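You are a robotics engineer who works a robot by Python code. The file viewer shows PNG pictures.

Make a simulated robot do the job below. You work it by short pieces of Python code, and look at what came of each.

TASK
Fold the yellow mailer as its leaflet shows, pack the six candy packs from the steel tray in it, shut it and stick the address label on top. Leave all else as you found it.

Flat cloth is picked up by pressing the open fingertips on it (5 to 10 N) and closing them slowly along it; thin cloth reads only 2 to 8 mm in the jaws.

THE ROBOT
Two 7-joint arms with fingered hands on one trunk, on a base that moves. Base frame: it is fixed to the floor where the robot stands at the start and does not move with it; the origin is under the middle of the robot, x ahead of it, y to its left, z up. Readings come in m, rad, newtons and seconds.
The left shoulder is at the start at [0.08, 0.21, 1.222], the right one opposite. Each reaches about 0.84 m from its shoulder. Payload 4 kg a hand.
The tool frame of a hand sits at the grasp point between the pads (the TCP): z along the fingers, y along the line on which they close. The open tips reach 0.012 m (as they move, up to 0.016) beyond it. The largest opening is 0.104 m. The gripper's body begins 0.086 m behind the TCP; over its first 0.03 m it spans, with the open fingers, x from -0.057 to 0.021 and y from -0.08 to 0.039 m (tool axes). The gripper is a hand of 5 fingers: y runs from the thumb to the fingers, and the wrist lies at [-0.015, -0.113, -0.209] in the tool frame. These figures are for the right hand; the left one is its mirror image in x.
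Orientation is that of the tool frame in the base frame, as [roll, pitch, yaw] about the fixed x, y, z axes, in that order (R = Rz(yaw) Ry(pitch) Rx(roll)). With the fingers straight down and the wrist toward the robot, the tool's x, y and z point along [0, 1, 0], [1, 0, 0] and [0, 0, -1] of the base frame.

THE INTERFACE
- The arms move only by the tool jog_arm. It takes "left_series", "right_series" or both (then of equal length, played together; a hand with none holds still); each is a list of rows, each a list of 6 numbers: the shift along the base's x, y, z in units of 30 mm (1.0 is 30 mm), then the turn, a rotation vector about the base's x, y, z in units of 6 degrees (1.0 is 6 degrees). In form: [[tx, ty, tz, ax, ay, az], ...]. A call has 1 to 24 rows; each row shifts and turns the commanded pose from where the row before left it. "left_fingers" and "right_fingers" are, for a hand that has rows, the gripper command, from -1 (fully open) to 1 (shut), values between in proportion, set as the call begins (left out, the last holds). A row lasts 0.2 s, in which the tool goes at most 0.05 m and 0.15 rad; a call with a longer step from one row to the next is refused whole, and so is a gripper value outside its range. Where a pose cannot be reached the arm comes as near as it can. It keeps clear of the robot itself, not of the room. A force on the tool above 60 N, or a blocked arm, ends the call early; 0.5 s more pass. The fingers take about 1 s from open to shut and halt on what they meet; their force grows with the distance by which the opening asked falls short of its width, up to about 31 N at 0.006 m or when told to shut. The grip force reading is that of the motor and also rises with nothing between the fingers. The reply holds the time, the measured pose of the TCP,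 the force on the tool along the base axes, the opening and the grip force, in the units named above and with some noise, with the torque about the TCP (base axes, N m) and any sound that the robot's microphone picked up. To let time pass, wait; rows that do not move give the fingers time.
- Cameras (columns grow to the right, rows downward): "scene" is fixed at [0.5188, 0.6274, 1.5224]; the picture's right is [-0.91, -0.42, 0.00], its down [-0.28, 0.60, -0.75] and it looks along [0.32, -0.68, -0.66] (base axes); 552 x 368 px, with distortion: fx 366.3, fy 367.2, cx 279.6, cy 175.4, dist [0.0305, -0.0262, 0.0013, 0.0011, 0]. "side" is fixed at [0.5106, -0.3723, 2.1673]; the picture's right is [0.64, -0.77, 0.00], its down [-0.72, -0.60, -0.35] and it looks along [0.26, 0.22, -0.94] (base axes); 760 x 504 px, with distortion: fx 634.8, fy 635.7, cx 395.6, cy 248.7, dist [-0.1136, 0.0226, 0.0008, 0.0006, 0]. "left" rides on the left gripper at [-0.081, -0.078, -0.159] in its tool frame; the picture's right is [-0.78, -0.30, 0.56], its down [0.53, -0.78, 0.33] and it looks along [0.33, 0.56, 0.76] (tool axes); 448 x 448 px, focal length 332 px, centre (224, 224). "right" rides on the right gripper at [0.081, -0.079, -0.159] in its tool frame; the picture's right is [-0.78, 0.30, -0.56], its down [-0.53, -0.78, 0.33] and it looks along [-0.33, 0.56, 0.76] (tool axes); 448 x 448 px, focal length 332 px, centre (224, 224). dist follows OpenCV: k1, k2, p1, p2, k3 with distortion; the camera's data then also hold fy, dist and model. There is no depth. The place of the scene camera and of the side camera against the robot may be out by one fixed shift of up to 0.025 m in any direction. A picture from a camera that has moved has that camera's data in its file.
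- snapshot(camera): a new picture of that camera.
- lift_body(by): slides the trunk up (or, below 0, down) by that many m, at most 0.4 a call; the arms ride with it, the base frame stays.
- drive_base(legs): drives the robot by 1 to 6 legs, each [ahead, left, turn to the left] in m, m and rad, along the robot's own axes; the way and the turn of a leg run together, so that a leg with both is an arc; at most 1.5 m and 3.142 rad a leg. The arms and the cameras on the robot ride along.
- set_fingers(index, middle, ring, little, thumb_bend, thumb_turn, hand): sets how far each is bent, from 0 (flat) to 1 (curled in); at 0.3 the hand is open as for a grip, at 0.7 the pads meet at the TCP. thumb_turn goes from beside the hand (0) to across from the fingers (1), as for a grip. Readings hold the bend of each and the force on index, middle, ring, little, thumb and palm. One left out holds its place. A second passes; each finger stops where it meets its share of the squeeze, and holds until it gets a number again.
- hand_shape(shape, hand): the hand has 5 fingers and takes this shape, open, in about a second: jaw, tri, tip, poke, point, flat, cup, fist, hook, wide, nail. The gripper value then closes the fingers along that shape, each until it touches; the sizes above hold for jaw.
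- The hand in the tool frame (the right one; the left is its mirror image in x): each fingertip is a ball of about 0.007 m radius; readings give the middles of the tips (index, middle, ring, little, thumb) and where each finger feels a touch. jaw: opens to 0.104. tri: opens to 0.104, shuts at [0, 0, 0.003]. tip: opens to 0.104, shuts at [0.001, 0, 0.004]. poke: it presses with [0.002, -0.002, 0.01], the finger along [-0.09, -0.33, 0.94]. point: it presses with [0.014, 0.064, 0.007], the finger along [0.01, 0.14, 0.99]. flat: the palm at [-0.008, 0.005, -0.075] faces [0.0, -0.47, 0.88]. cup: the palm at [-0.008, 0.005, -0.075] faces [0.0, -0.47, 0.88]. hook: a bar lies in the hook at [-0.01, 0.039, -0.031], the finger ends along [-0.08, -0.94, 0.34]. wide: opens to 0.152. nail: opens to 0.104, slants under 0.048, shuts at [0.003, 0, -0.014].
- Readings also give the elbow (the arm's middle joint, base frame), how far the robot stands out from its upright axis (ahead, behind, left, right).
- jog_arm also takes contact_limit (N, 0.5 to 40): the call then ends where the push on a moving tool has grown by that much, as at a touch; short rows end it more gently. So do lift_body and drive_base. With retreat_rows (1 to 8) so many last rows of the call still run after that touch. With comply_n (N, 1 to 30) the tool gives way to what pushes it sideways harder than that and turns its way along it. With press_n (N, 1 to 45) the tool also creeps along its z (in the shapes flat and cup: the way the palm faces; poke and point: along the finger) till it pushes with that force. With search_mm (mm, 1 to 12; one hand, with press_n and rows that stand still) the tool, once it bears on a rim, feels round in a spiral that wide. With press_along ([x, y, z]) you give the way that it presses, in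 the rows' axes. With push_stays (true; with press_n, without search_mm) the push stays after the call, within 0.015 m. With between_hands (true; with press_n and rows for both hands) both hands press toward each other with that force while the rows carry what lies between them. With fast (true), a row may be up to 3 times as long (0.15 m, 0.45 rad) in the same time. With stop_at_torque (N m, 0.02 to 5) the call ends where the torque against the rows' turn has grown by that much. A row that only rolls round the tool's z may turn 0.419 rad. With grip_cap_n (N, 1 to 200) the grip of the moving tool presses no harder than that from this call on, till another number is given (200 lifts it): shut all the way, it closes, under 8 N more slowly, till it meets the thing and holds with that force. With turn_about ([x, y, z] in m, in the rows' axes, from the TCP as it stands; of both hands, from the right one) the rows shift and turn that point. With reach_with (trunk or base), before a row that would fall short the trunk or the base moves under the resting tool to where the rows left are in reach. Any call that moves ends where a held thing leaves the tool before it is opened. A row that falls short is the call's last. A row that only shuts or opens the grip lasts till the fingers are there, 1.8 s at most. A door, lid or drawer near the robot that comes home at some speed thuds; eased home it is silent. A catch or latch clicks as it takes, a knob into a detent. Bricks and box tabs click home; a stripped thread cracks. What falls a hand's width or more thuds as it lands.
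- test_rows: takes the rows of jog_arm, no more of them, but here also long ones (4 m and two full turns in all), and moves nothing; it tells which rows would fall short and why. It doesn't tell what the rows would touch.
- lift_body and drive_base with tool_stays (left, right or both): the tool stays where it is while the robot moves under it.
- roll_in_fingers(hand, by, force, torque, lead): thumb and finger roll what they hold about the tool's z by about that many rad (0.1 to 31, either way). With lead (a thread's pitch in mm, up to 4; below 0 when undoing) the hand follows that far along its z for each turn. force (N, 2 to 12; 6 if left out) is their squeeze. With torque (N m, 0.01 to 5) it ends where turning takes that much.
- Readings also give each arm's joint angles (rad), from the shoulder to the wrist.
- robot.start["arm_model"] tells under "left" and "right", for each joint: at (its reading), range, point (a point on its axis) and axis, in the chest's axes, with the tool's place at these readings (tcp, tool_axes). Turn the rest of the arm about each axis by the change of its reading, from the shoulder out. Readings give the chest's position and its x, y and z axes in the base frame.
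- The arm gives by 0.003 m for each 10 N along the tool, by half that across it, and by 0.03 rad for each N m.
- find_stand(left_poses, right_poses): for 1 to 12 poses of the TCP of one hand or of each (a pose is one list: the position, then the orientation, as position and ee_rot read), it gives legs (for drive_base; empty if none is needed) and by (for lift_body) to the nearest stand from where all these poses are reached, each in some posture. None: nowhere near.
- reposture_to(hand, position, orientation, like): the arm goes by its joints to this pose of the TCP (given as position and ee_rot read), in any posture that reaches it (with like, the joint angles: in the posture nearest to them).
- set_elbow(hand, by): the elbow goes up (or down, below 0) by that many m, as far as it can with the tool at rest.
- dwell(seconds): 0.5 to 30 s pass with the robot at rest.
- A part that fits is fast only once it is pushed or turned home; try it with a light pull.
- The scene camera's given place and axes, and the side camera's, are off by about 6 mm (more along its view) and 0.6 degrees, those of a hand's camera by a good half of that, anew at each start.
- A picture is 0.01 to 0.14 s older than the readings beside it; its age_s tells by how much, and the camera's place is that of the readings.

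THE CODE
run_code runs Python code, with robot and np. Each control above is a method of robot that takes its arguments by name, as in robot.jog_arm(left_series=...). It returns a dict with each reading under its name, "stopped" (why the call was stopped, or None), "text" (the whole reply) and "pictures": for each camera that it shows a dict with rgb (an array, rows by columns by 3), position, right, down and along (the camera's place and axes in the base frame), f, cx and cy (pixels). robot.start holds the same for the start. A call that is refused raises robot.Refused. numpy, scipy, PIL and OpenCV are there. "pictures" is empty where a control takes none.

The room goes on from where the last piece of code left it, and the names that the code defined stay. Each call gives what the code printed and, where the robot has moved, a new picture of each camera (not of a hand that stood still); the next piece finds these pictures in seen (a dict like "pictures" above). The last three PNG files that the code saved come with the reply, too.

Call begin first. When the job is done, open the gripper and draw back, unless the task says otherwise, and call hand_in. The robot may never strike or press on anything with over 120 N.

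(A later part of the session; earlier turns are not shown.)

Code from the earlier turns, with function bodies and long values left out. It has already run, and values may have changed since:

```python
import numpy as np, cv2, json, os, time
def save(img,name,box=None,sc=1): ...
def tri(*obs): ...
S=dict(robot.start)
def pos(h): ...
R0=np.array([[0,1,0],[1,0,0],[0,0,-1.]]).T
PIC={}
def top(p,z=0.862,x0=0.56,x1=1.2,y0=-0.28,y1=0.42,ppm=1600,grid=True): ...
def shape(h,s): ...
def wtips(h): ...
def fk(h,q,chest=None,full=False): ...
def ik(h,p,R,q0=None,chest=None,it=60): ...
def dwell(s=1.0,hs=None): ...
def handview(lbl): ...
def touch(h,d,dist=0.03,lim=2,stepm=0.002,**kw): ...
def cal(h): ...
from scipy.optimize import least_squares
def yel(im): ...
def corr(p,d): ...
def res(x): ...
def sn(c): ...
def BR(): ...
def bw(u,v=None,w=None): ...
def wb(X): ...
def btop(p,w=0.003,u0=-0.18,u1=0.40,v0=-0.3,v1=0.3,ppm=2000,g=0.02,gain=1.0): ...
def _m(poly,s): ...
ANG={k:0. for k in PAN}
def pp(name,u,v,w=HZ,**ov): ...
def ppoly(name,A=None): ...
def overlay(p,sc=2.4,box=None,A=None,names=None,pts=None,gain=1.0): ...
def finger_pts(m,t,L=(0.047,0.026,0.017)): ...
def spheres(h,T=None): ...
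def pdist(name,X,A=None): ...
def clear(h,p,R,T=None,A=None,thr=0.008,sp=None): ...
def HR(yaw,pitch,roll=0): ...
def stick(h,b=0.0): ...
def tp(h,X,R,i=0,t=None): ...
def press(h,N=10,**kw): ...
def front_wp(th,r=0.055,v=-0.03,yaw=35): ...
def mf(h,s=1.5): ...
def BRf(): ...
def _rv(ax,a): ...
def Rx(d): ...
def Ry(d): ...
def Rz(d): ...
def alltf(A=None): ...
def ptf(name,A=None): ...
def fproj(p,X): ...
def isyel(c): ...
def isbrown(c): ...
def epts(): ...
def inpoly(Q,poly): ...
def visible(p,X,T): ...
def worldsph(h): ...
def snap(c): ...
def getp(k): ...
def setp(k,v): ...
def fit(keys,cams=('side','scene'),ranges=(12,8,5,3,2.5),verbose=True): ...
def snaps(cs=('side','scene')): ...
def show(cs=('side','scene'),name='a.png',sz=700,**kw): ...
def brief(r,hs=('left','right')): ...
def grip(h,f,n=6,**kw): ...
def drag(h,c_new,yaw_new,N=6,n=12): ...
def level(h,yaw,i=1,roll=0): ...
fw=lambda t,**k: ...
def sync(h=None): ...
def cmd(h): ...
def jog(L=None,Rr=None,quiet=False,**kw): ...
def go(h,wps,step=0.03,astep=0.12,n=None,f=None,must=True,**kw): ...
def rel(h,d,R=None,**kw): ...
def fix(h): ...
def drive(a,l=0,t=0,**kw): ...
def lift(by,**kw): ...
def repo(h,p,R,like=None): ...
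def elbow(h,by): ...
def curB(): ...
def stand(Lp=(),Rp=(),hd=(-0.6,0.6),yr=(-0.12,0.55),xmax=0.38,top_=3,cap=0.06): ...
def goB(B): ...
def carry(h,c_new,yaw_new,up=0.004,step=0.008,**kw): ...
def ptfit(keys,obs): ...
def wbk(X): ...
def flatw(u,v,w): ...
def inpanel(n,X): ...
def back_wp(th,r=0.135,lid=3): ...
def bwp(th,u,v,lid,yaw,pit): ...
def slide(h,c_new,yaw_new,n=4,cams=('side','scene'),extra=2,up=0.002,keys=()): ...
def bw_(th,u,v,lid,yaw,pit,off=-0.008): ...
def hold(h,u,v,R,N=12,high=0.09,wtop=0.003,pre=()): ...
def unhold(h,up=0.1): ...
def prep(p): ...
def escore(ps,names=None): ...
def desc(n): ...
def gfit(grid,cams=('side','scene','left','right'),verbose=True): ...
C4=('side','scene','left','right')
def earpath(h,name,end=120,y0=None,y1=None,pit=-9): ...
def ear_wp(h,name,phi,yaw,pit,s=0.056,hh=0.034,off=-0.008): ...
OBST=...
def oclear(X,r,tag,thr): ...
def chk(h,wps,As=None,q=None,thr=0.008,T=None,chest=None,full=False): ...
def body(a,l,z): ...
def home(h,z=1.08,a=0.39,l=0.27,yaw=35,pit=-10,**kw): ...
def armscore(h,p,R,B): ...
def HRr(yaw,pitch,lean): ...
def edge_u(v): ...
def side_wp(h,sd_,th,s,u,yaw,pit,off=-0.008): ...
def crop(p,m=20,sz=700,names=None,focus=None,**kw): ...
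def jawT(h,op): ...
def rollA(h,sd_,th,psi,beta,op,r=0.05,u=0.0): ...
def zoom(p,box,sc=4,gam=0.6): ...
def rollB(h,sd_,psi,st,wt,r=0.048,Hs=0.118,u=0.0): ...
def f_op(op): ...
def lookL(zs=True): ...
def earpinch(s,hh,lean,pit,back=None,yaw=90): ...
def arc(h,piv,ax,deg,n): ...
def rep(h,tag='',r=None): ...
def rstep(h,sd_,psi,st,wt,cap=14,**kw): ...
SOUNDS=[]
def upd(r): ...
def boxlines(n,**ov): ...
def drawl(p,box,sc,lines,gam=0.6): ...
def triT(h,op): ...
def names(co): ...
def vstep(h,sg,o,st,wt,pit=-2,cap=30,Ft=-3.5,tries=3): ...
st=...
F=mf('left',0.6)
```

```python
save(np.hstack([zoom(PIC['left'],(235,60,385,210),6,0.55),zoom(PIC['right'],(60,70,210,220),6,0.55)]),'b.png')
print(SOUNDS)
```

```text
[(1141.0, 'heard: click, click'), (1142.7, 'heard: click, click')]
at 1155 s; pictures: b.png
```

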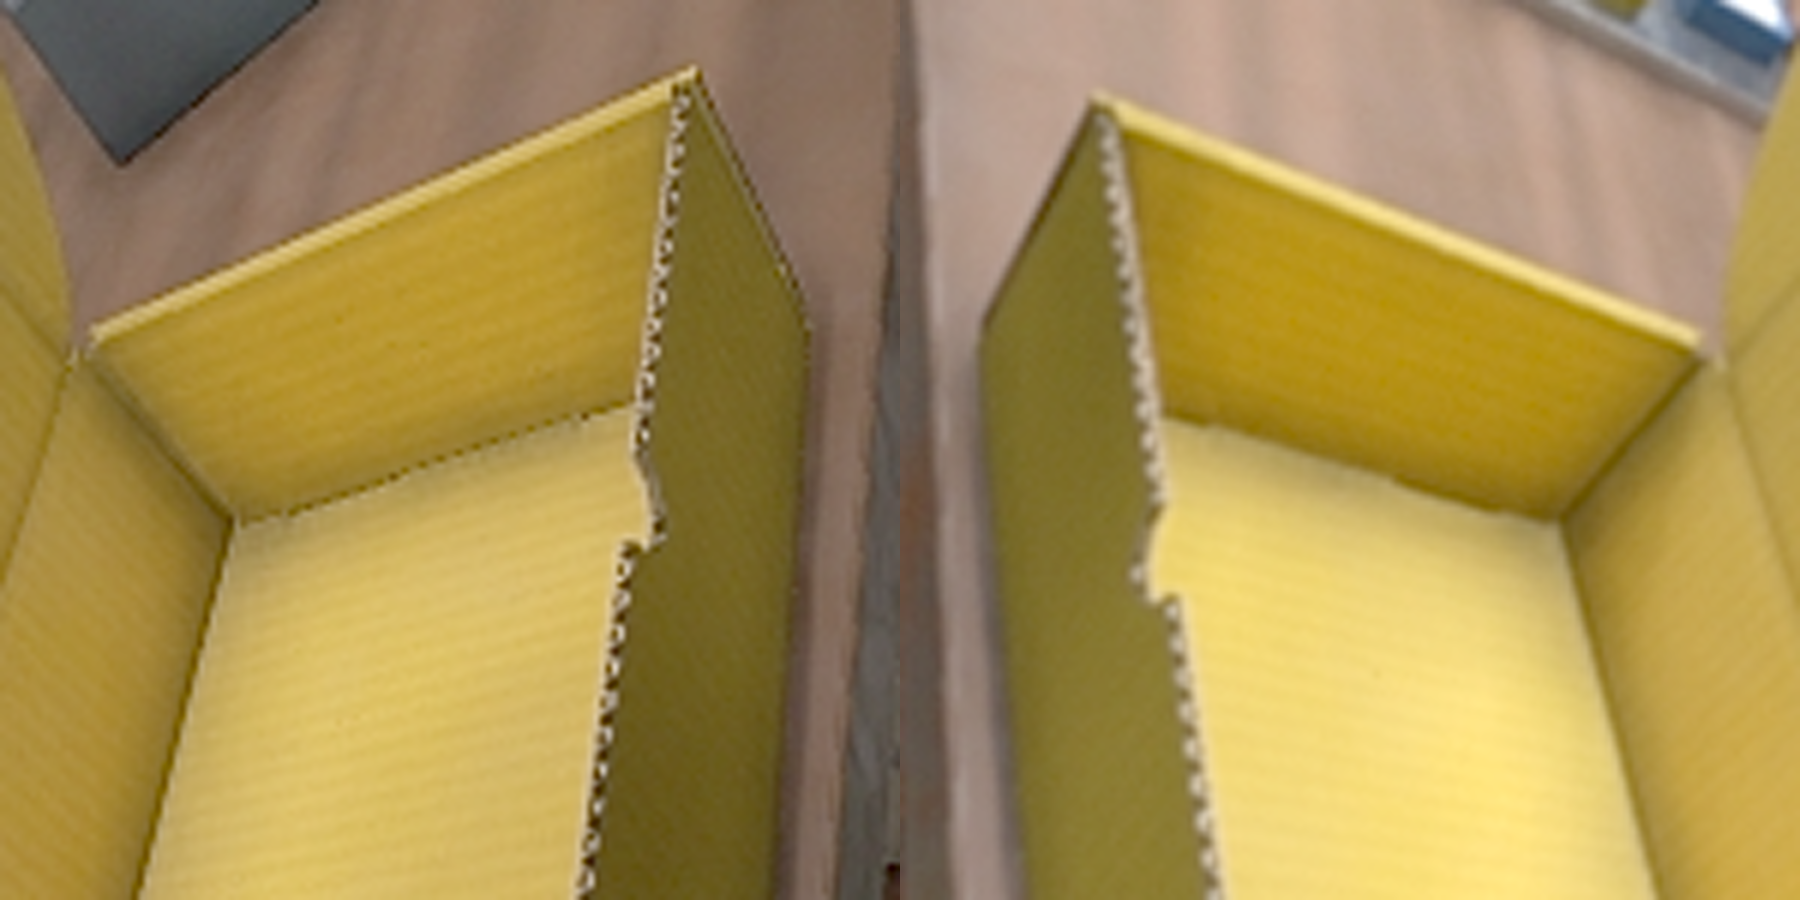

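```python
home('right',z=1.1,a=0.33,l=0.36,yaw=25)
home('left',z=1.1,a=0.39,l=0.25,yaw=25)
goB([0.28,0.27,0.0,1.32])
shape('left','jaw')
LP=[]
for p_,y_,pt in [((0.80,0.50,1.0),-20,-5),((0.95,0.52,1.0),-25,-15)]:
    go('left',(np.array(p_),Rz(y_)@Ry(pt)@R0),f=f_op(0.0),quiet=True);dwell(0.7);LP.append(snap('left'))
snap('side')
save(np.hstack([zoom(p,(0,0,448,448),2,0.8) for p in LP]),'b.png')
```

```text
t=1161.2 L p=[0.6716 0.5169 1.0947] F=[ 0.2 -0.6  0.3] w=0.0372 ff=[0.0, 0.0, 0.0, 0.1, 0.1, 0.0] | R p=[ 0.6084 -0.0912  1.0985] F=[-0.1  0.2  0.6] w=0.0358 ff=[0.0, 0.0, 0.0, 0.0, 0.0, 0.0] 
stand [ 0.283   0.2708 -0.007   1.3198]
at 1168 s; pictures: scene, right, left, side, b.png
```

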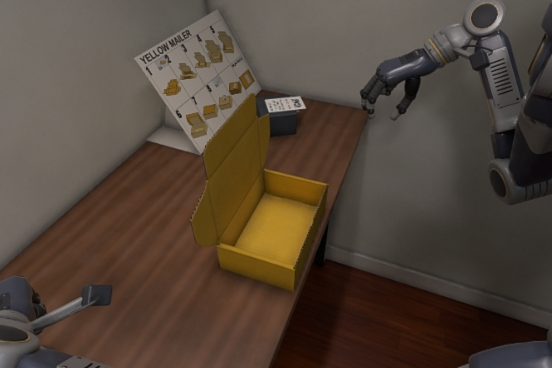

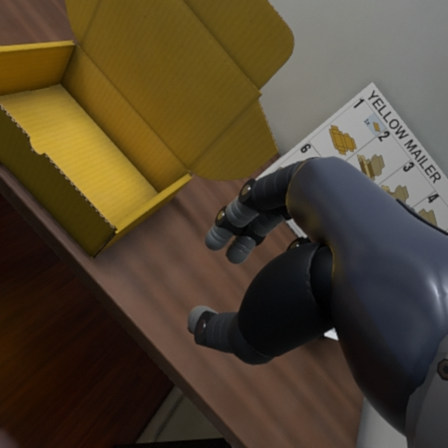

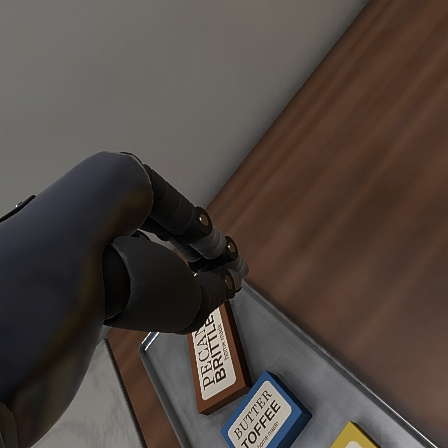

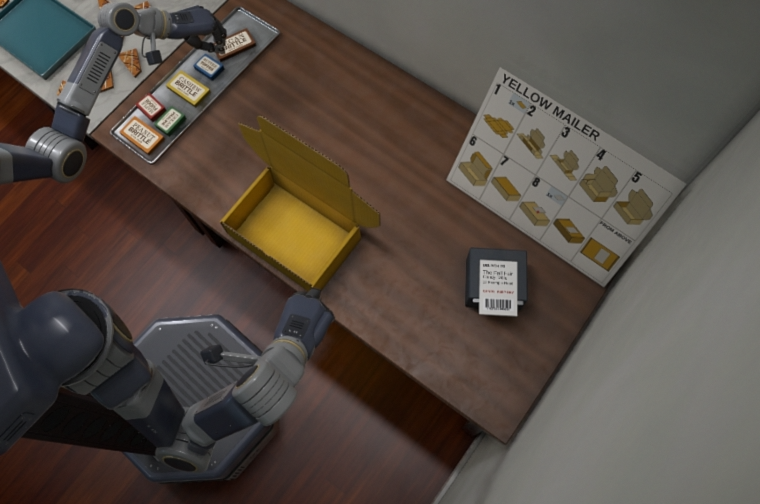

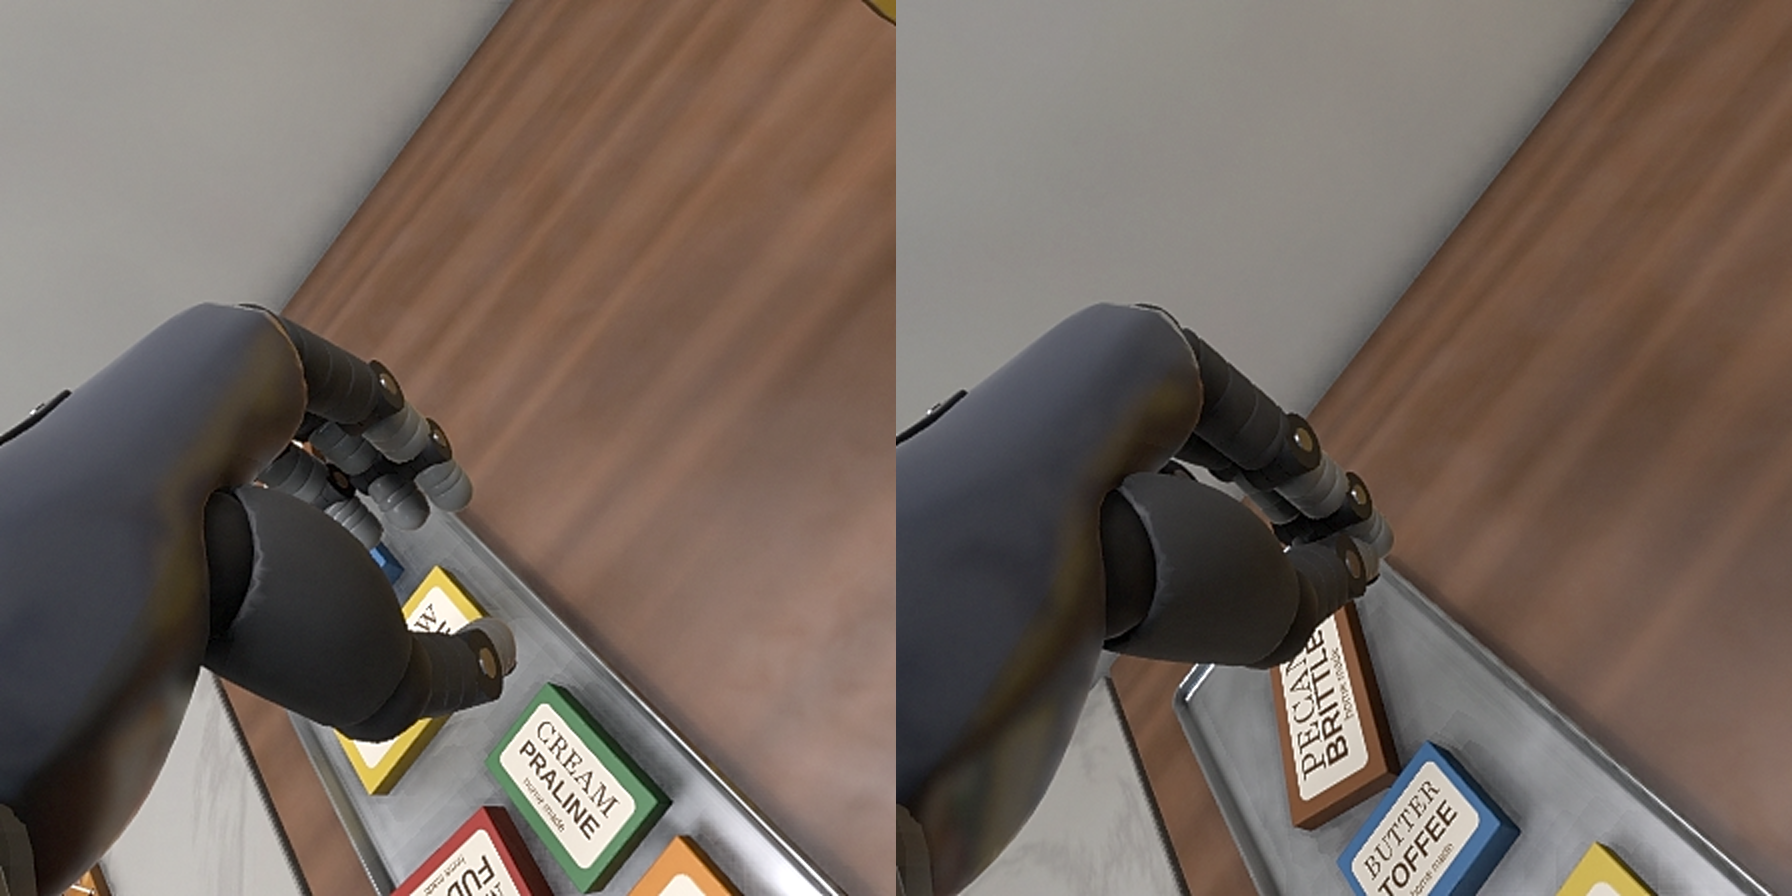

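```python
for p_,y_,pt in [((0.85,0.66,1.02),-20,8),((0.66,0.66,1.02),-20,12)]:
    w=(np.array(p_),Rz(y_)@Ry(pt)@R0);chk('left',[w],full=True)
    go('left',w,quiet=True);dwell(0.7);LP.append(snap('left'))
save(np.hstack([zoom(p,(0,0,448,448),2,0.8) for p in LP[2:]]),'b.png')
```

```text
0 [0.85 0.66 1.02]  [ 0.6  0.8 -0.1  1.2  0.4 -1.6 -0.7] {}
0 [0.66 0.66 1.02]  [ 0.8  0.4 -0.1  1.8  0.5 -2.  -0.8] {}
at 1173 s; pictures: scene, left, side, b.png
```

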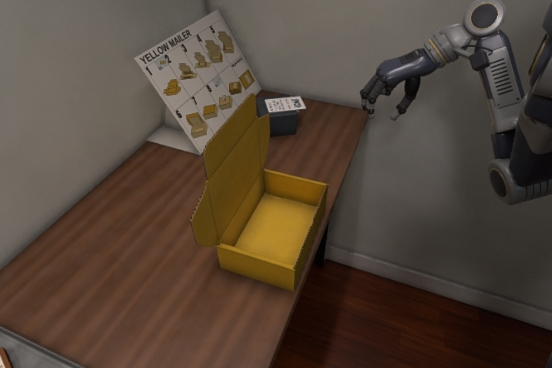

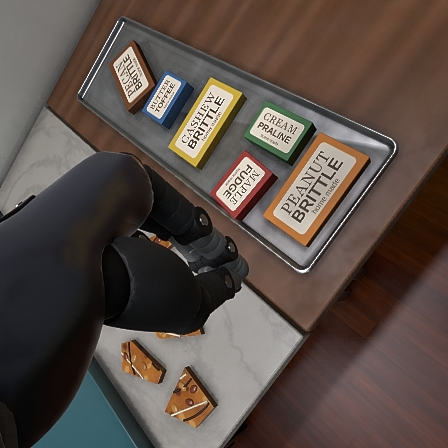

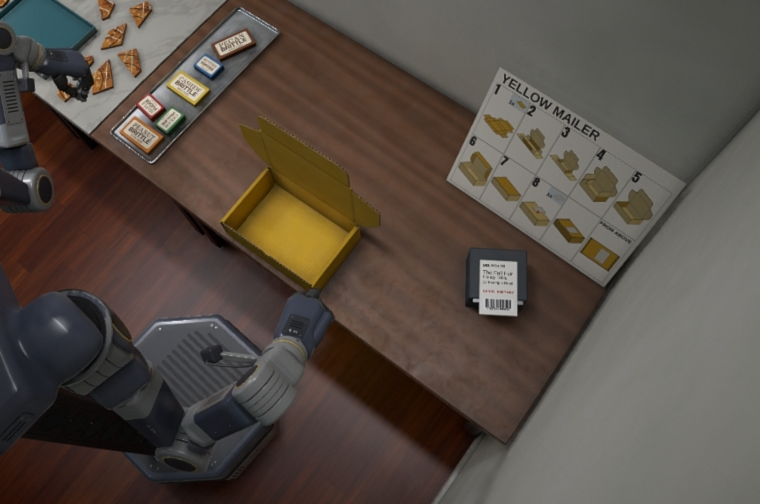

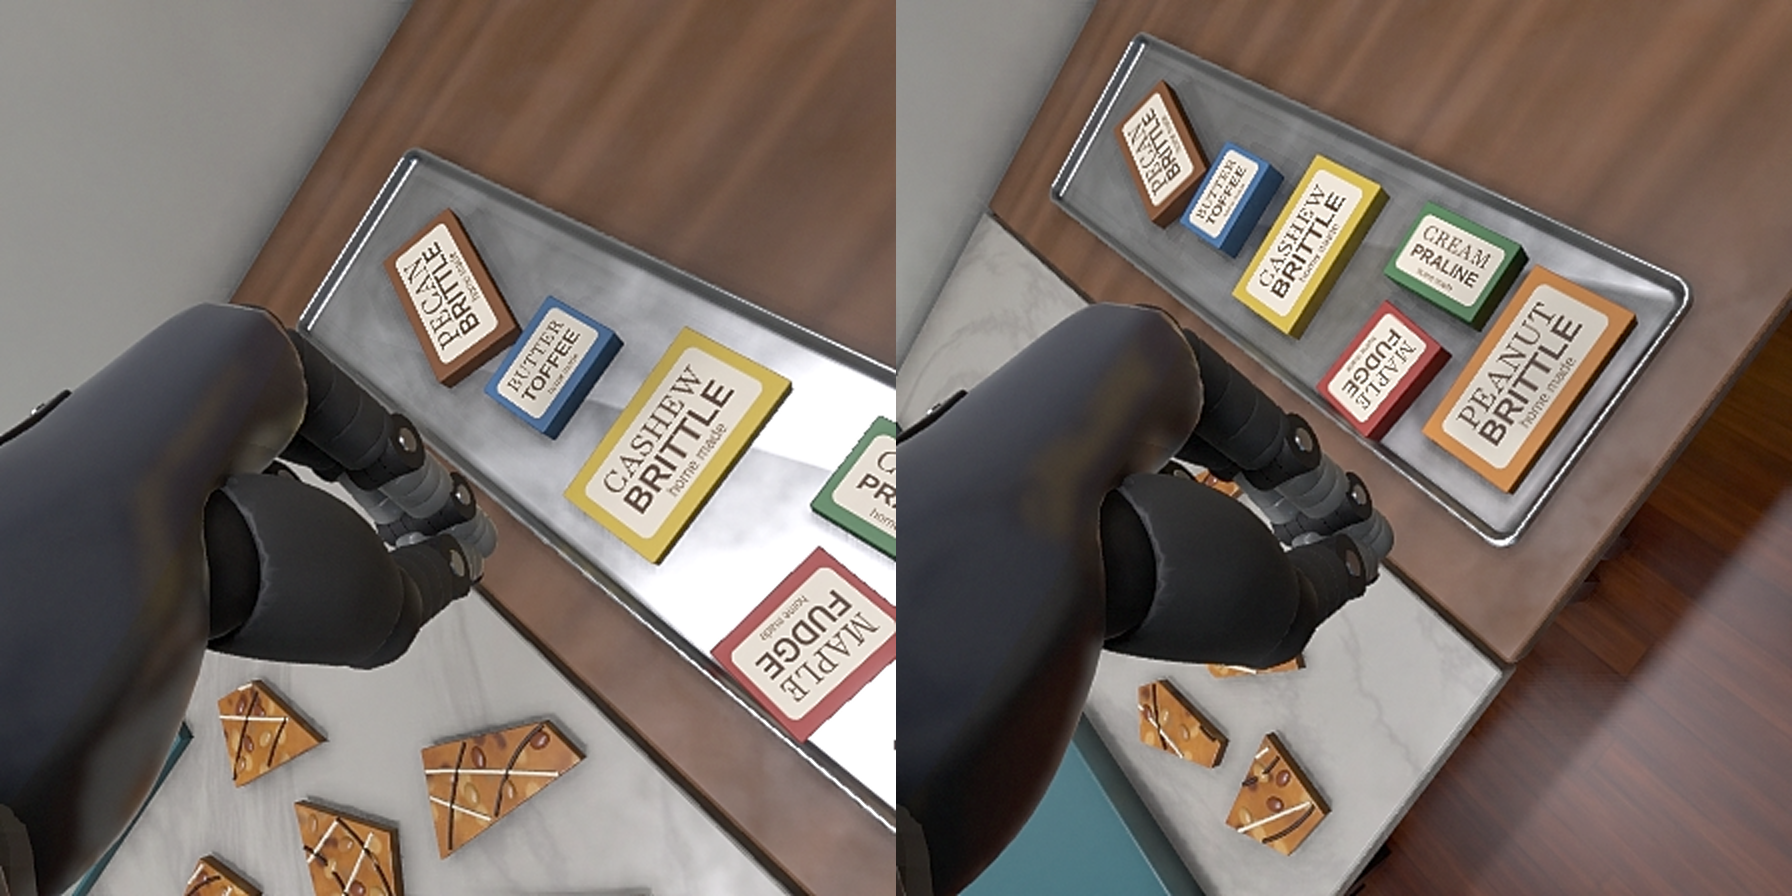

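```python
h2=lambda L,dx=0:[((x-dx)/2-0.25,y/2-0.25) for x,y in L]
o2={'brown':h2([(448,209),(384,262),(443,367),(513,318)]),'blue':h2([(550,297),(485,391),(551,424),(616,333)]),'yellow':h2([(685,327),(564,493),(655,563),(792,379)]),'red':h2([(822,547),(711,657),(805,742)])}
o3={'brown':h2([(1163,80),(1116,131),(1153,208),(1202,161)],896),'blue':h2([(1226,143),(1180,221),(1226,246),(1273,168)],896),'yellow':h2([(1318,155),(1233,293),(1294,331),(1384,184)],896),'green':h2([(1429,202),(1385,273),(1475,320),(1524,248)],896),'red':h2([(1390,301),(1317,387),(1369,433),(1443,346)],896),'orange':h2([(1537,265),(1423,431),(1510,492),(1636,313)],896)}
o0={'green':h2([(548,684),(486,762),(586,878),(660,799)])}
for k in o2:
    print(k,[np.round(tri((LP[2],a),(LP[3],b))[0] if isinstance(tri((LP[2],a),(LP[3],b)),tuple) else tri((LP[2],a),(LP[3],b)),4).tolist() for a,b in zip(o2[k],o3[k])])
k='green';print(k,[np.round(tri((LP[0],a),(LP[3],b))[0] if isinstance(tri((LP[0],a),(LP[3],b)),tuple) else tri((LP[0],a),(LP[3],b)),4).tolist() for a,b in zip(o0[k],o3[k])])
```

```text
brown [[1.0664, 0.5564, 0.8769], [1.0894, 0.606, 0.8727], [0.9941, 0.6319, 0.8806], [0.9737, 0.5869, 0.8838]]
blue [[0.9619, 0.568, 0.8854], [0.9592, 0.6266, 0.8843], [0.9207, 0.6197, 0.8752], [0.9233, 0.5636, 0.8766]]
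yellow [[0.8961, 0.5434, 0.878], [0.8906, 0.6406, 0.877], [0.8368, 0.636, 0.8734], [0.8435, 0.5378, 0.8756]]
red [[0.791, 0.588, 0.8788], [0.7933, 0.6496, 0.8831], [0.7506, 0.6496, 0.8817]]
green [[0.8094, 0.5343, 0.8769], [0.8061, 0.5783, 0.8763], [0.7482, 0.5713, 0.8701], [0.7491, 0.5288, 0.8725]]
at 1173 s; pictures: none, as the robot has not moved
```

```python
PN=['orange','red','green','yellow','blue','brown'];BIG={'orange','yellow','brown'}
init={'orange':(0.70,0.58,93),'red':(0.772,0.618,88),'green':(0.778,0.553,5),'yellow':(0.867,0.589,93),'blue':(0.941,0.594,91),'brown':(1.03,0.595,-20)}
def pcorn(c,L,Wd,H,z0=0.862):
    Q=Rz(c[2]);return np.array([np.array([c[0],c[1],z0+z])+Q@[sx*L/2,sy*Wd/2,0] for z in (H,0) for sx,sy in((1,1),(-1,1),(-1,-1),(1,-1))])
bo3={'blue':h2([(1229,258),(1283,180)],896),'green':h2([(1479,331),(1530,262)],896),'red':h2([(1451,357)],896),'yellow':h2([(1297,339),(1390,194)],896),'brown':h2([(1164,226)],896)}
bo2={'blue':h2([(554,438),(623,343)]),'brown':h2([(449,388),(519,331)])}
OB=[(2,o2,0),(3,o3,0),(0,o0,0),(3,bo3,4),(2,bo2,4)]
x0=np.r_[np.ravel([init[k] for k in PN]),0.098,0.056,0.016,0.06,0.043,0.022,np.zeros(8),0.862]
def unpack(x): return {k:pcorn(x[3*i:3*i+3],*(x[18:21] if k in BIG else x[21:24]),x[32]) for i,k in enumerate(PN)}
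def rs(x):
    Cn=unpack(x);out=[]
    for j,o,b in OB:
        for k,L in o.items():
            uv=fproj(LP[j],Cn[k][b:b+4])+x[24+2*j:26+2*j]
            for q in L: d=uv-q;out+=list(d[np.linalg.norm(d,axis=1).argmin()])
    return np.r_[out,x[24:32]*0.5,(x[32]-0.862)*1000]
sol=least_squares(rs,x0,loss='soft_l1',x_scale=np.r_[np.tile([.001,.001,1],6),[.001]*6,[1]*8,.001]);x=sol.x
print(np.round(x[:18].reshape(6,3),4),np.round(x[18:],4),np.abs(sol.fun).mean())
PK={k:dict(c=x[3*i:3*i+3].copy(),d=(x[18:21] if k in BIG else x[21:24]).copy()) for i,k in enumerate(PN)}
def plines(Cn): return [(Cn[i],Cn[j]) for i,j in[(0,1),(1,2),(2,3),(3,0),(4,5),(5,6),(6,7),(7,4),(0,4),(1,5),(2,6),(3,7)]]
Cn=unpack(x);ls=[(plines(Cn[k]),(0,255,255)) for k in PN]
save(np.hstack([drawl(LP[3],(80,0,420,280),3,ls,0.9),drawl(PIC['side'],(105,0,285,168),5,ls,0.9)]),'b.png')
```

```text
[[  0.7062   0.5781  94.3467]
 [  0.7715   0.6186  87.3409]
 [  0.7758   0.5518   4.9948]
 [  0.8686   0.588   94.1322]
 [  0.9444   0.5936  93.6077]
 [  1.0354   0.5951 -18.9624]] [ 0.0987  0.0542  0.0107  0.0605  0.0435  0.0152 -1.051  -0.4237 -0.      0.      0.3309  0.621  -1.8474  1.3534  0.8622] 0.8896494680228781
at 1173 s; pictures: b.png
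```

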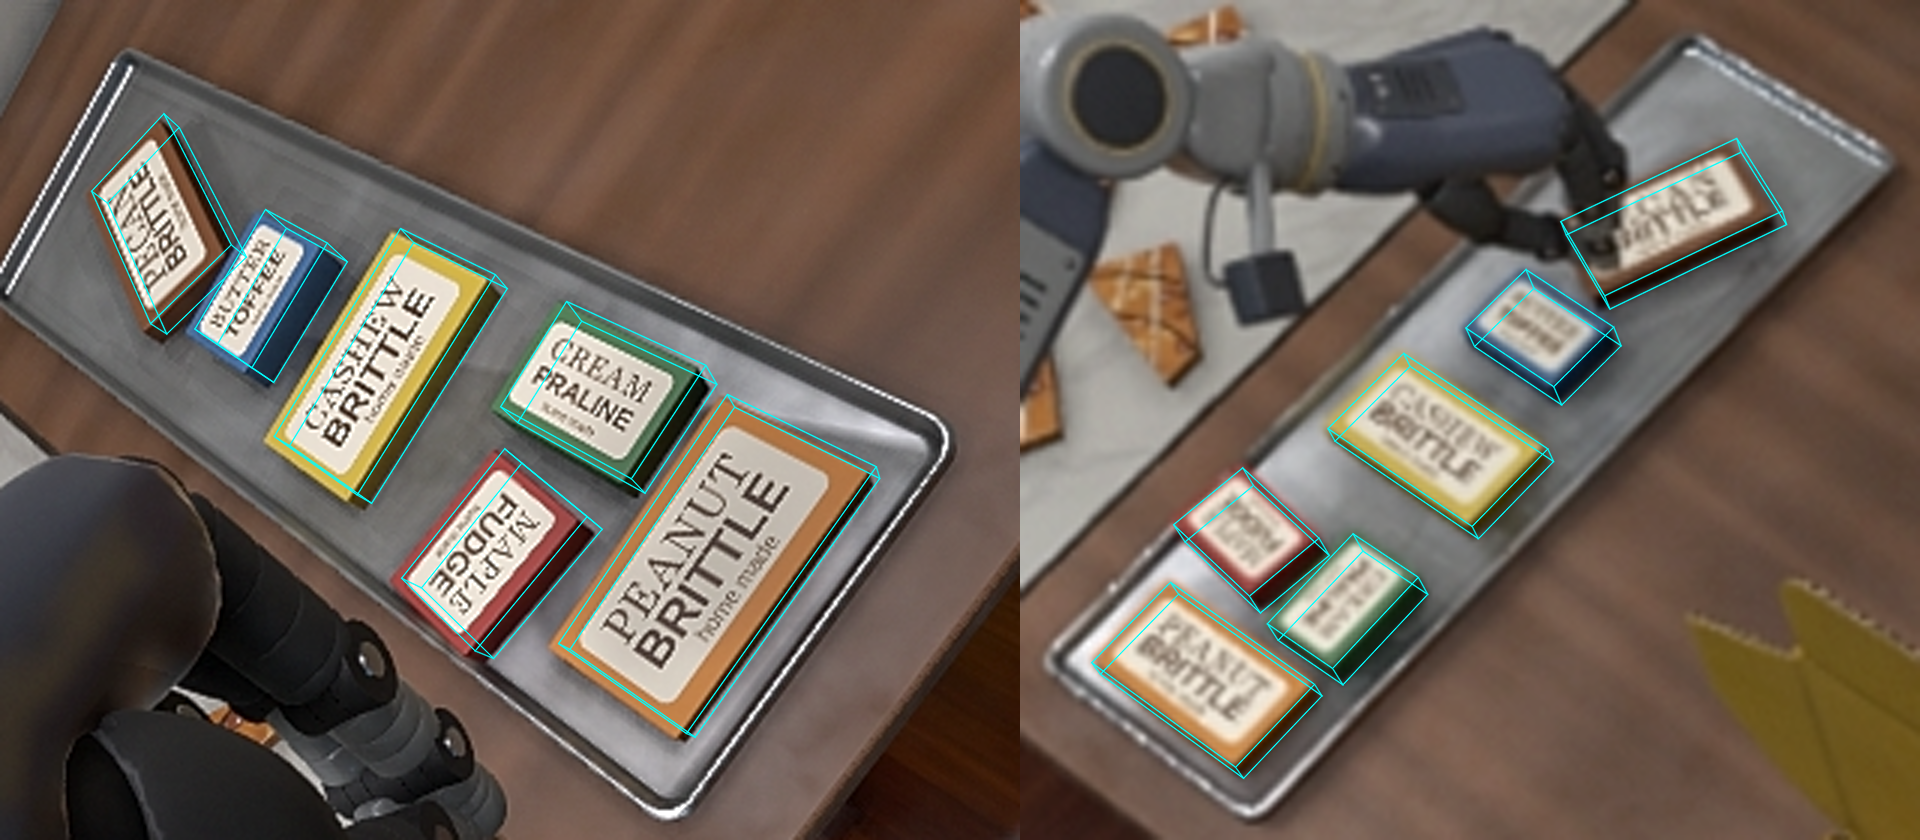

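```python
snap('side')
save(np.hstack([top(LP[3],z=0.873,x0=0.64,x1=0.92,y0=0.48,y1=0.68,ppm=3200),top(PIC['side'],z=0.873,x0=0.64,x1=0.92,y0=0.48,y1=0.68,ppm=3200),top(LP[2],z=0.873,x0=0.86,x1=1.14,y0=0.5,y1=0.70,ppm=3200)]),'b.png')
print(OBST)
for k in ['yellow','red','orange','blue']:
    c=PK[k]['c'];w=(np.array([c[0],c[1],0.874]),Rz(c[2]-90)@R0);chk('left',[w],thr=0.0,full=True)
chk('left',[(bw(0.01,0.04,0.016),HR(0,0)),(bw(0.01,0.04,0.13),HR(0,0))],T=triT('left',0.066),thr=0.02,full=True)
chk('left',[(bw(0.01,-0.055,0.016),HR(0,0)),(bw(0.01,-0.055,0.13),HR(0,0))],T=triT('left',0.056),thr=0.02,full=True)
```

```text
Traceback (most recent call last):
  File "code131", line 2, in <module>
    save(np.hstack([top(LP[3],z=0.873,x0=0.64,x1=0.92,y0=0.48,y1=0.68,ppm=3200),top(PIC['side'],z=0.873,x0=0.64,x1=0.92,y0=0.48,y1=0.68,ppm=3200),top(LP[2],z=0.873,x0=0.86,x1=1.14,y0=0.5,y1=0.70,ppm=3200)]),'b.png')
         ~~~~~~~~~^^^^^^^^^^^^^^^^^^^^^^^^^^^^^^^^^^^^^^^^^^^^^^^^^^^^^^^^^^^^^^^^^^^^^^^^^^^^^^^^^^^^^^^^^^^^^^^^^^^^^^^^^^^^^^^^^^^^^^^^^^^^^^^^^^^^^^^^^^^^^^^^^^^^^^^^^^^^^^^^^^^^^^^^^^^^^^^^^^^^^^^^^^^^
ValueError: all the input array dimensions except for the concatenation axis must match exactly, but along dimension 0, the array at index 0 has size 896 and the array at index 2 has size 895
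at 1173 s; pictures: none, as the robot has not moved
```

```python
def hs(L):
    h=min(i.shape[0] for i in L);return np.hstack([np.asarray(i)[:h] for i in L])
save(hs([top(LP[3],z=0.873,x0=0.64,x1=0.92,y0=0.48,y1=0.68,ppm=3200),top(PIC['side'],z=0.873,x0=0.64,x1=0.92,y0=0.48,y1=0.68,ppm=3200),top(LP[2],z=0.873,x0=0.86,x1=1.14,y0=0.5,y1=0.70,ppm=3200)]),'b.png')
print(OBST)
for k in ['yellow','red','orange','blue']:
    c=PK[k]['c'];w=(np.array([c[0],c[1],0.874]),Rz(c[2]-90)@R0);chk('left',[w],thr=0.0,full=True)
chk('left',[(bw(0.01,0.04,0.016),HR(0,0)),(bw(0.01,0.04,0.13),HR(0,0))],T=triT('left',0.066),thr=0.02,full=True)
chk('left',[(bw(0.01,-0.055,0.016),HR(0,0)),(bw(0.01,-0.055,0.13),HR(0,0))],T=triT('left',0.056),thr=0.02,full=True)
```

```text
{'printer': ([(0.959, -0.2), (1.031, -0.294), (0.9455, -0.357), (0.875, -0.264)], 0.932), 'label': ([(np.float64(0.9503825960639534), np.float64(-0.23138587797383645)), (np.float64(0.9955405308188273), np.float64(-0.2928776554222957)), (np.float64(0.9024624168031096), np.float64(-0.3616542297310848)), (np.float64(0.8590953589939276), np.float64(-0.2997926920690126))], 0.936), 'tray': ([(np.float64(0.663438384155169), np.float64(0.6429477640796917)), (np.float64(0.6705250369445865), np.float64(0.49854220978014324)), (np.float64(1.135550073910406), np.float64(0.53416189218082)), (np.float64(1.1239292744273626), np.float64(0.6730303007416121))], 0.895), 'leaflet': ([(1.075, -0.04), (1.1, -0.47), (1.26, -0.46), (1.235, -0.03)], 1.0)}
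0 [0.869 0.588 0.874]  [ 0.4  0.5 -0.2  1.2  0.2 -1.  -0.2] {'tray': 'thumb2:-9'}
0 [0.771 0.619 0.874]  [ 0.6  0.2 -0.1  1.5  0.4 -1.1 -0.6] {'tray': 'thumb2:-9'}
0 [0.706 0.578 0.874]  [ 0.6 -0.1 -0.2  1.8  0.2 -1.1 -0.4] {'tray': 'thumb2:-9'}
0 [0.944 0.594 0.874]  [ 0.3  0.7 -0.2  0.8  0.2 -0.9 -0.2] {'tray': 'thumb2:-9'}
0 [0.76  0.162 0.876]  [-0.4  0.6 -0.8  1.1 -0.2 -1.3  1.2] {'base': 'middle3:2', 'back': 'index1:14', 'table': 'middle3:5'}
1 [0.76  0.162 0.99 ]  [-0.4  0.7 -0.7  1.4 -0.1 -1.6  1.1] {'lid': 'index1:18'}
0 [0.769 0.068 0.876]  [-0.7  0.9 -0.7  0.7 -0.1 -1.2  1.4] {'base': 'middle3:2', 'back': 'index1:16', 'table': 'middle3:5'}
1 [0.769 0.068 0.99 ]  [-0.6  0.9 -0.7  1.  -0.1 -1.5  1.2] {'lid': 'index1:20'}
at 1173 s; pictures: b.png
```

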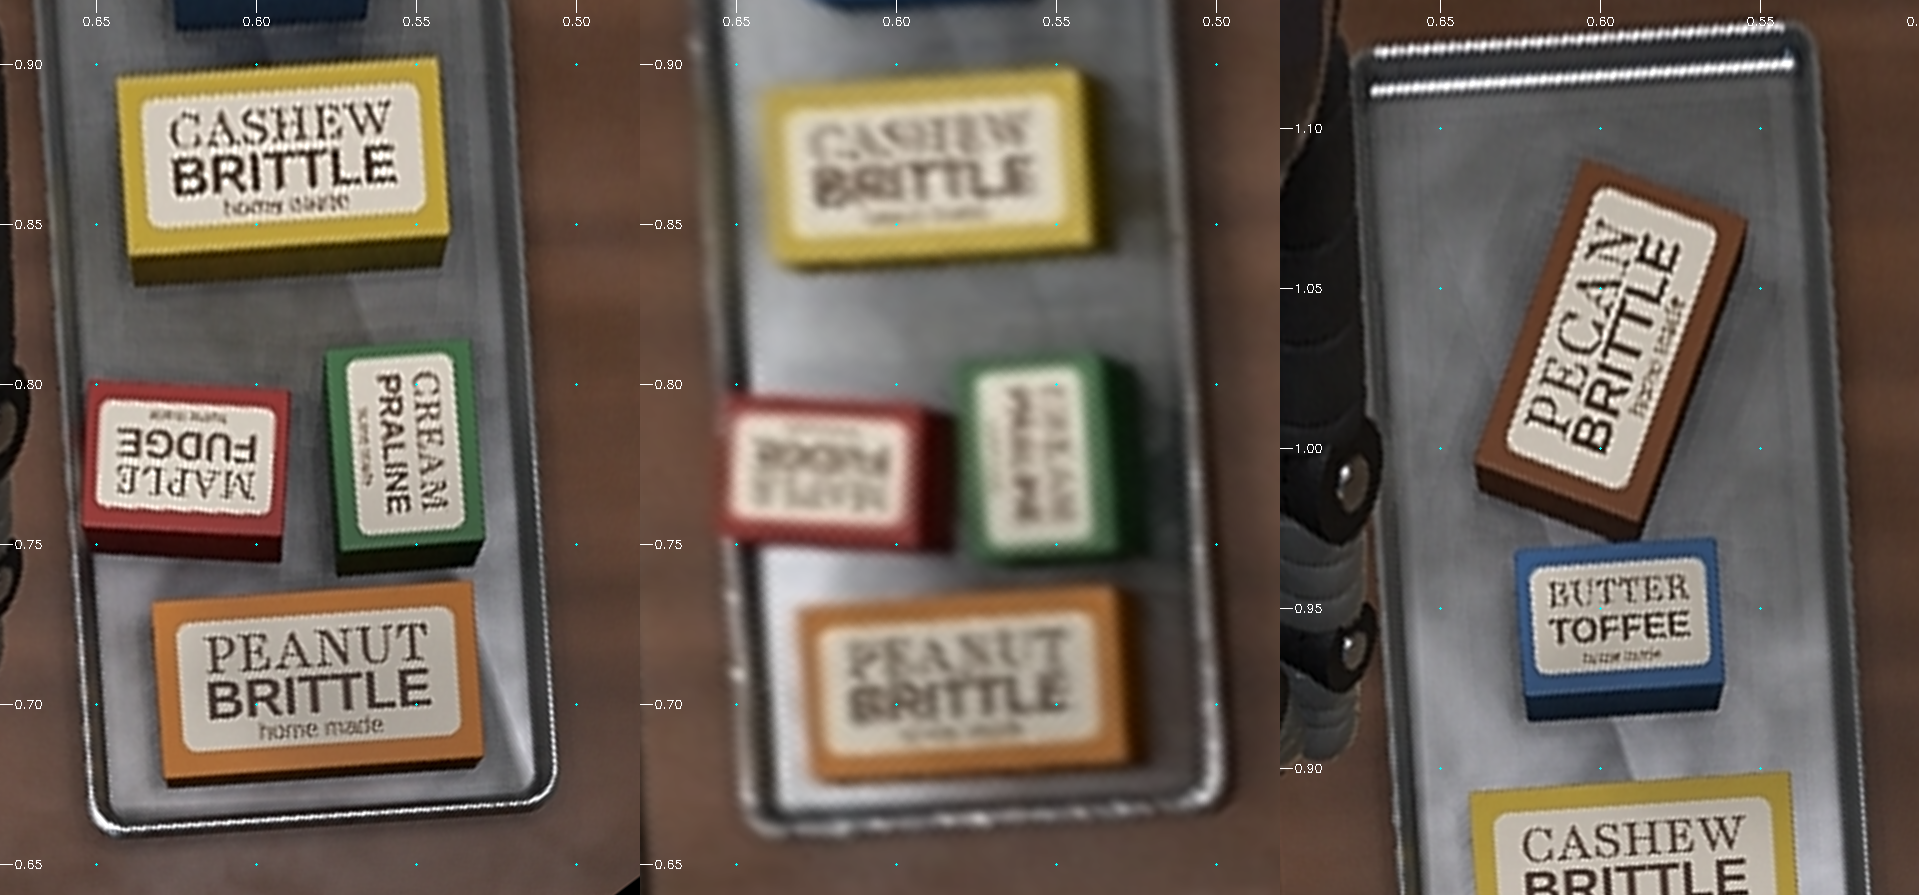

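```python
ZF=0.862
def above(c,yaw,op,z=0.93,via=()):
    R=Rz(yaw)@R0
    go('left',list(via)+[(np.array([c[0],c[1],z+0.04]),R),(np.array([c[0],c[1],z]),R)],f=f_op(op),grip_cap_n=30,quiet=True);dwell(0.8);fix('left')
def down(zt=ZF+0.010,lim=3):
    p,R=cmd('left');go('left',(np.r_[p[:2],ZF+0.034],R),step=0.012,quiet=True)
    r=go('left',(np.r_[p[:2],zt],R),step=0.002,contact_limit=lim,quiet=True);dwell(0.5)
    print('down',pos('left'),'tips z',np.round(wtips('left')[[0,1,4],2]-ZF,4),S['left_finger forces'],S['left_mean force'],r['bad'])
    return r
def take(cap=9,up=0.11):
    sync('left');F=S['left_mean force'][2]
    if F>0.8: rel('left',(0,0,F*0.0003+0.0007),quiet=True)
    grip('left',1,n=7,grip_cap_n=cap,quiet=True);dwell(0.5);print('grip',S['left_gripper_width'],S['left_finger forces'],'tips z',np.round(wtips('left')[[0,1,4],2]-ZF,4))
    z0=pos('left')[2]
    rel('left',(0,0,0.02),step=0.004,quiet=True);dwell(0.5);print('lift',S['left_gripper_width'],S['left_finger forces'],S['left_mean force'])
    rel('left',(0,0,up-0.02),step=0.015,quiet=True);return z0
shape('left','tri')
c=PK['yellow']['c'];above(c,c[2]-90,0.068,via=[(np.array([0.76,0.6,1.02]),R0)])
snap('left');im0=drawl(PIC['left'],(100,150,448,448),2,[(plines(Cn[k]),(0,255,255)) for k in PN],0.9)
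down();z0=take()
snap('left');save(hs([im0,zoom(PIC['left'],(100,150,448,448),2,0.9)]),'b.png')
```

```text
down [0.8686 0.5887 0.8796] tips z [0.0138 0.0136 0.0146] [0.1, 0.4, 0.1, 0.0, 0.1, 0.0] [-0.25, 0.19, 0.09] True
grip 0.049 [4.3, 4.5, 0.0, 0.0, 8.8, 0.0] tips z [0.0127 0.0128 0.0136]
lift 0.049 [4.4, 4.5, 0.1, 0.0, 8.7, 0.0] [-0.21, -0.06, -0.56]
at 1189 s; pictures: scene, left, side, b.png
```

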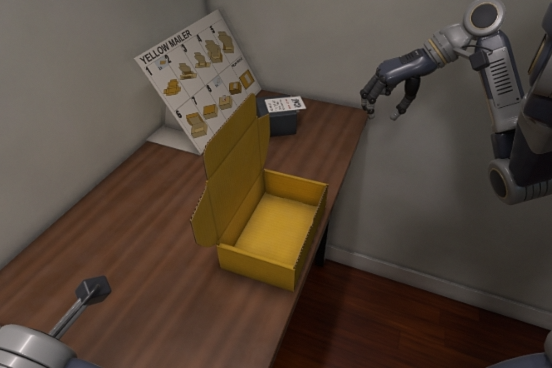

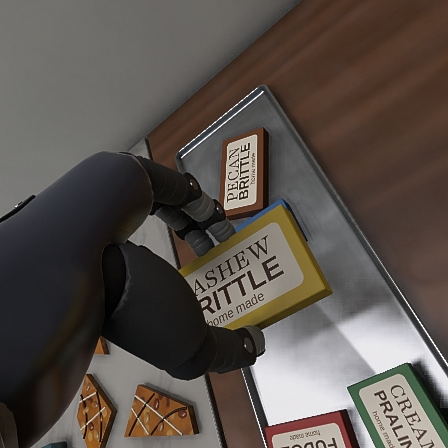

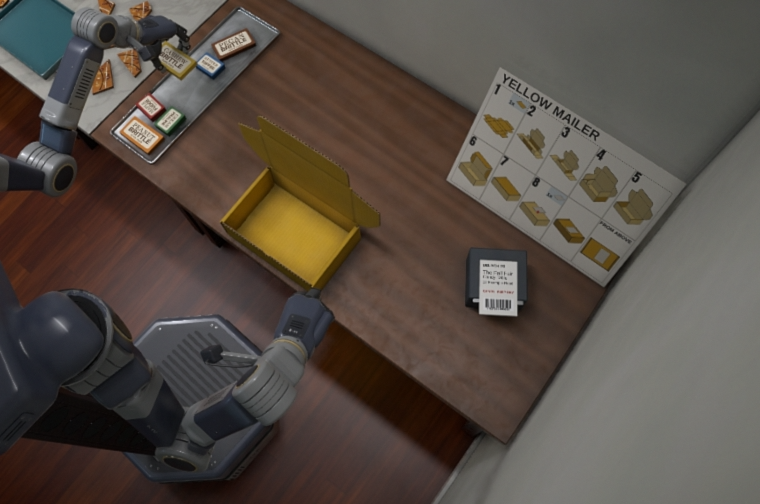

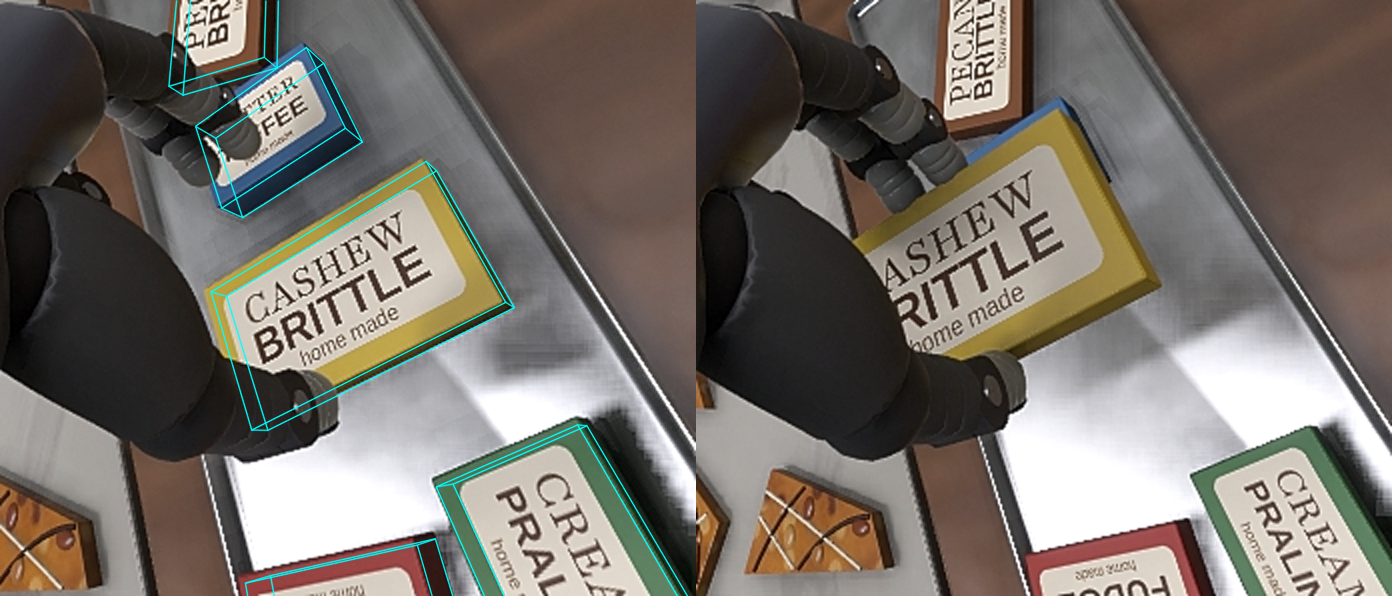

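```python
def place(u,v,wb_,op,yaw=0,look=True):
    R=HR(yaw,0);p=pos('left')
    via=[(np.array([min(p[0],0.80),0.52,1.01]),Rz(0)@R0),(bw(-0.02,0.27,0.15),R),(bw(-0.015,v,0.14),R),(bw(u,v,0.12),R)]
    go('left',via,step=0.025,quiet=True);fix('left')
    go('left',(bw(u,v,wb_+0.028),R),step=0.012,quiet=True)
    if look: snap('left');im=overlay(PIC['left'],1.5,[0,0,448,448])
    r=go('left',(bw(u,v,wb_+0.004),R),step=0.0015,contact_limit=2,quiet=True);dwell(0.5)
    print('set',np.round(wb(pos('left')),4),S['left_mean force'],S['left_finger forces'],r['bad'])
    if not r['bad']: print('NO CONTACT');return None
    sync('left');F=S['left_mean force'][2]
    if F>1.5: rel('left',(0,0,(F-0.7)*0.0003),quiet=True)
    grip('left',f_op(op),n=5,grip_cap_n=30,quiet=True);dwell(0.5);print('open',S['left_gripper_width'],S['left_finger forces'])
    rel('left',(0,0,0.03),step=0.006,quiet=True)
    go('left',[(bw(u,v,0.11),R),(bw(-0.03,v+0.02,0.14),R)],step=0.02,quiet=True)
    snaps(C4);fit(['x','y','yaw','back','lid','front'],cams=('side','scene','right'),ranges=(5,3,2))
    save(hs([im,overlay(PIC['left'],1.5,[0,0,448,448])]),'b.png')
snaps(C4);fit(['x','y','yaw','back','lid','front'],cams=('side','scene','right'),ranges=(5,3,2))
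place(0.01,0.04,0.003,0.064)
```

```text
fit {'x': '753.8±0.1', 'y': '121.7±0.1', 'yaw': '5.1±0.0', 'back': '86.9±0.2', 'lid': '1.3±0.3', 'front': '90.4±0.1'} n [371, 385, 264] med 0.68
set [0.0097 0.0412 0.0179] [-0.52, -0.17, -0.19] [4.7, 4.1, 0.1, 0.0, 8.8, 0.0] True
open 0.0636 [0.1, 0.0, 0.0, 0.1, 0.1, 0.0]
fit {'x': '753.9±0.1', 'y': '122.3±0.1', 'yaw': '5.1±0.1', 'back': '87.0±0.2', 'lid': '1.4±0.3', 'front': '90.5±0.2'} n [295, 276, 233] med 0.56
at 1208 s; pictures: scene, left, side, b.png
```

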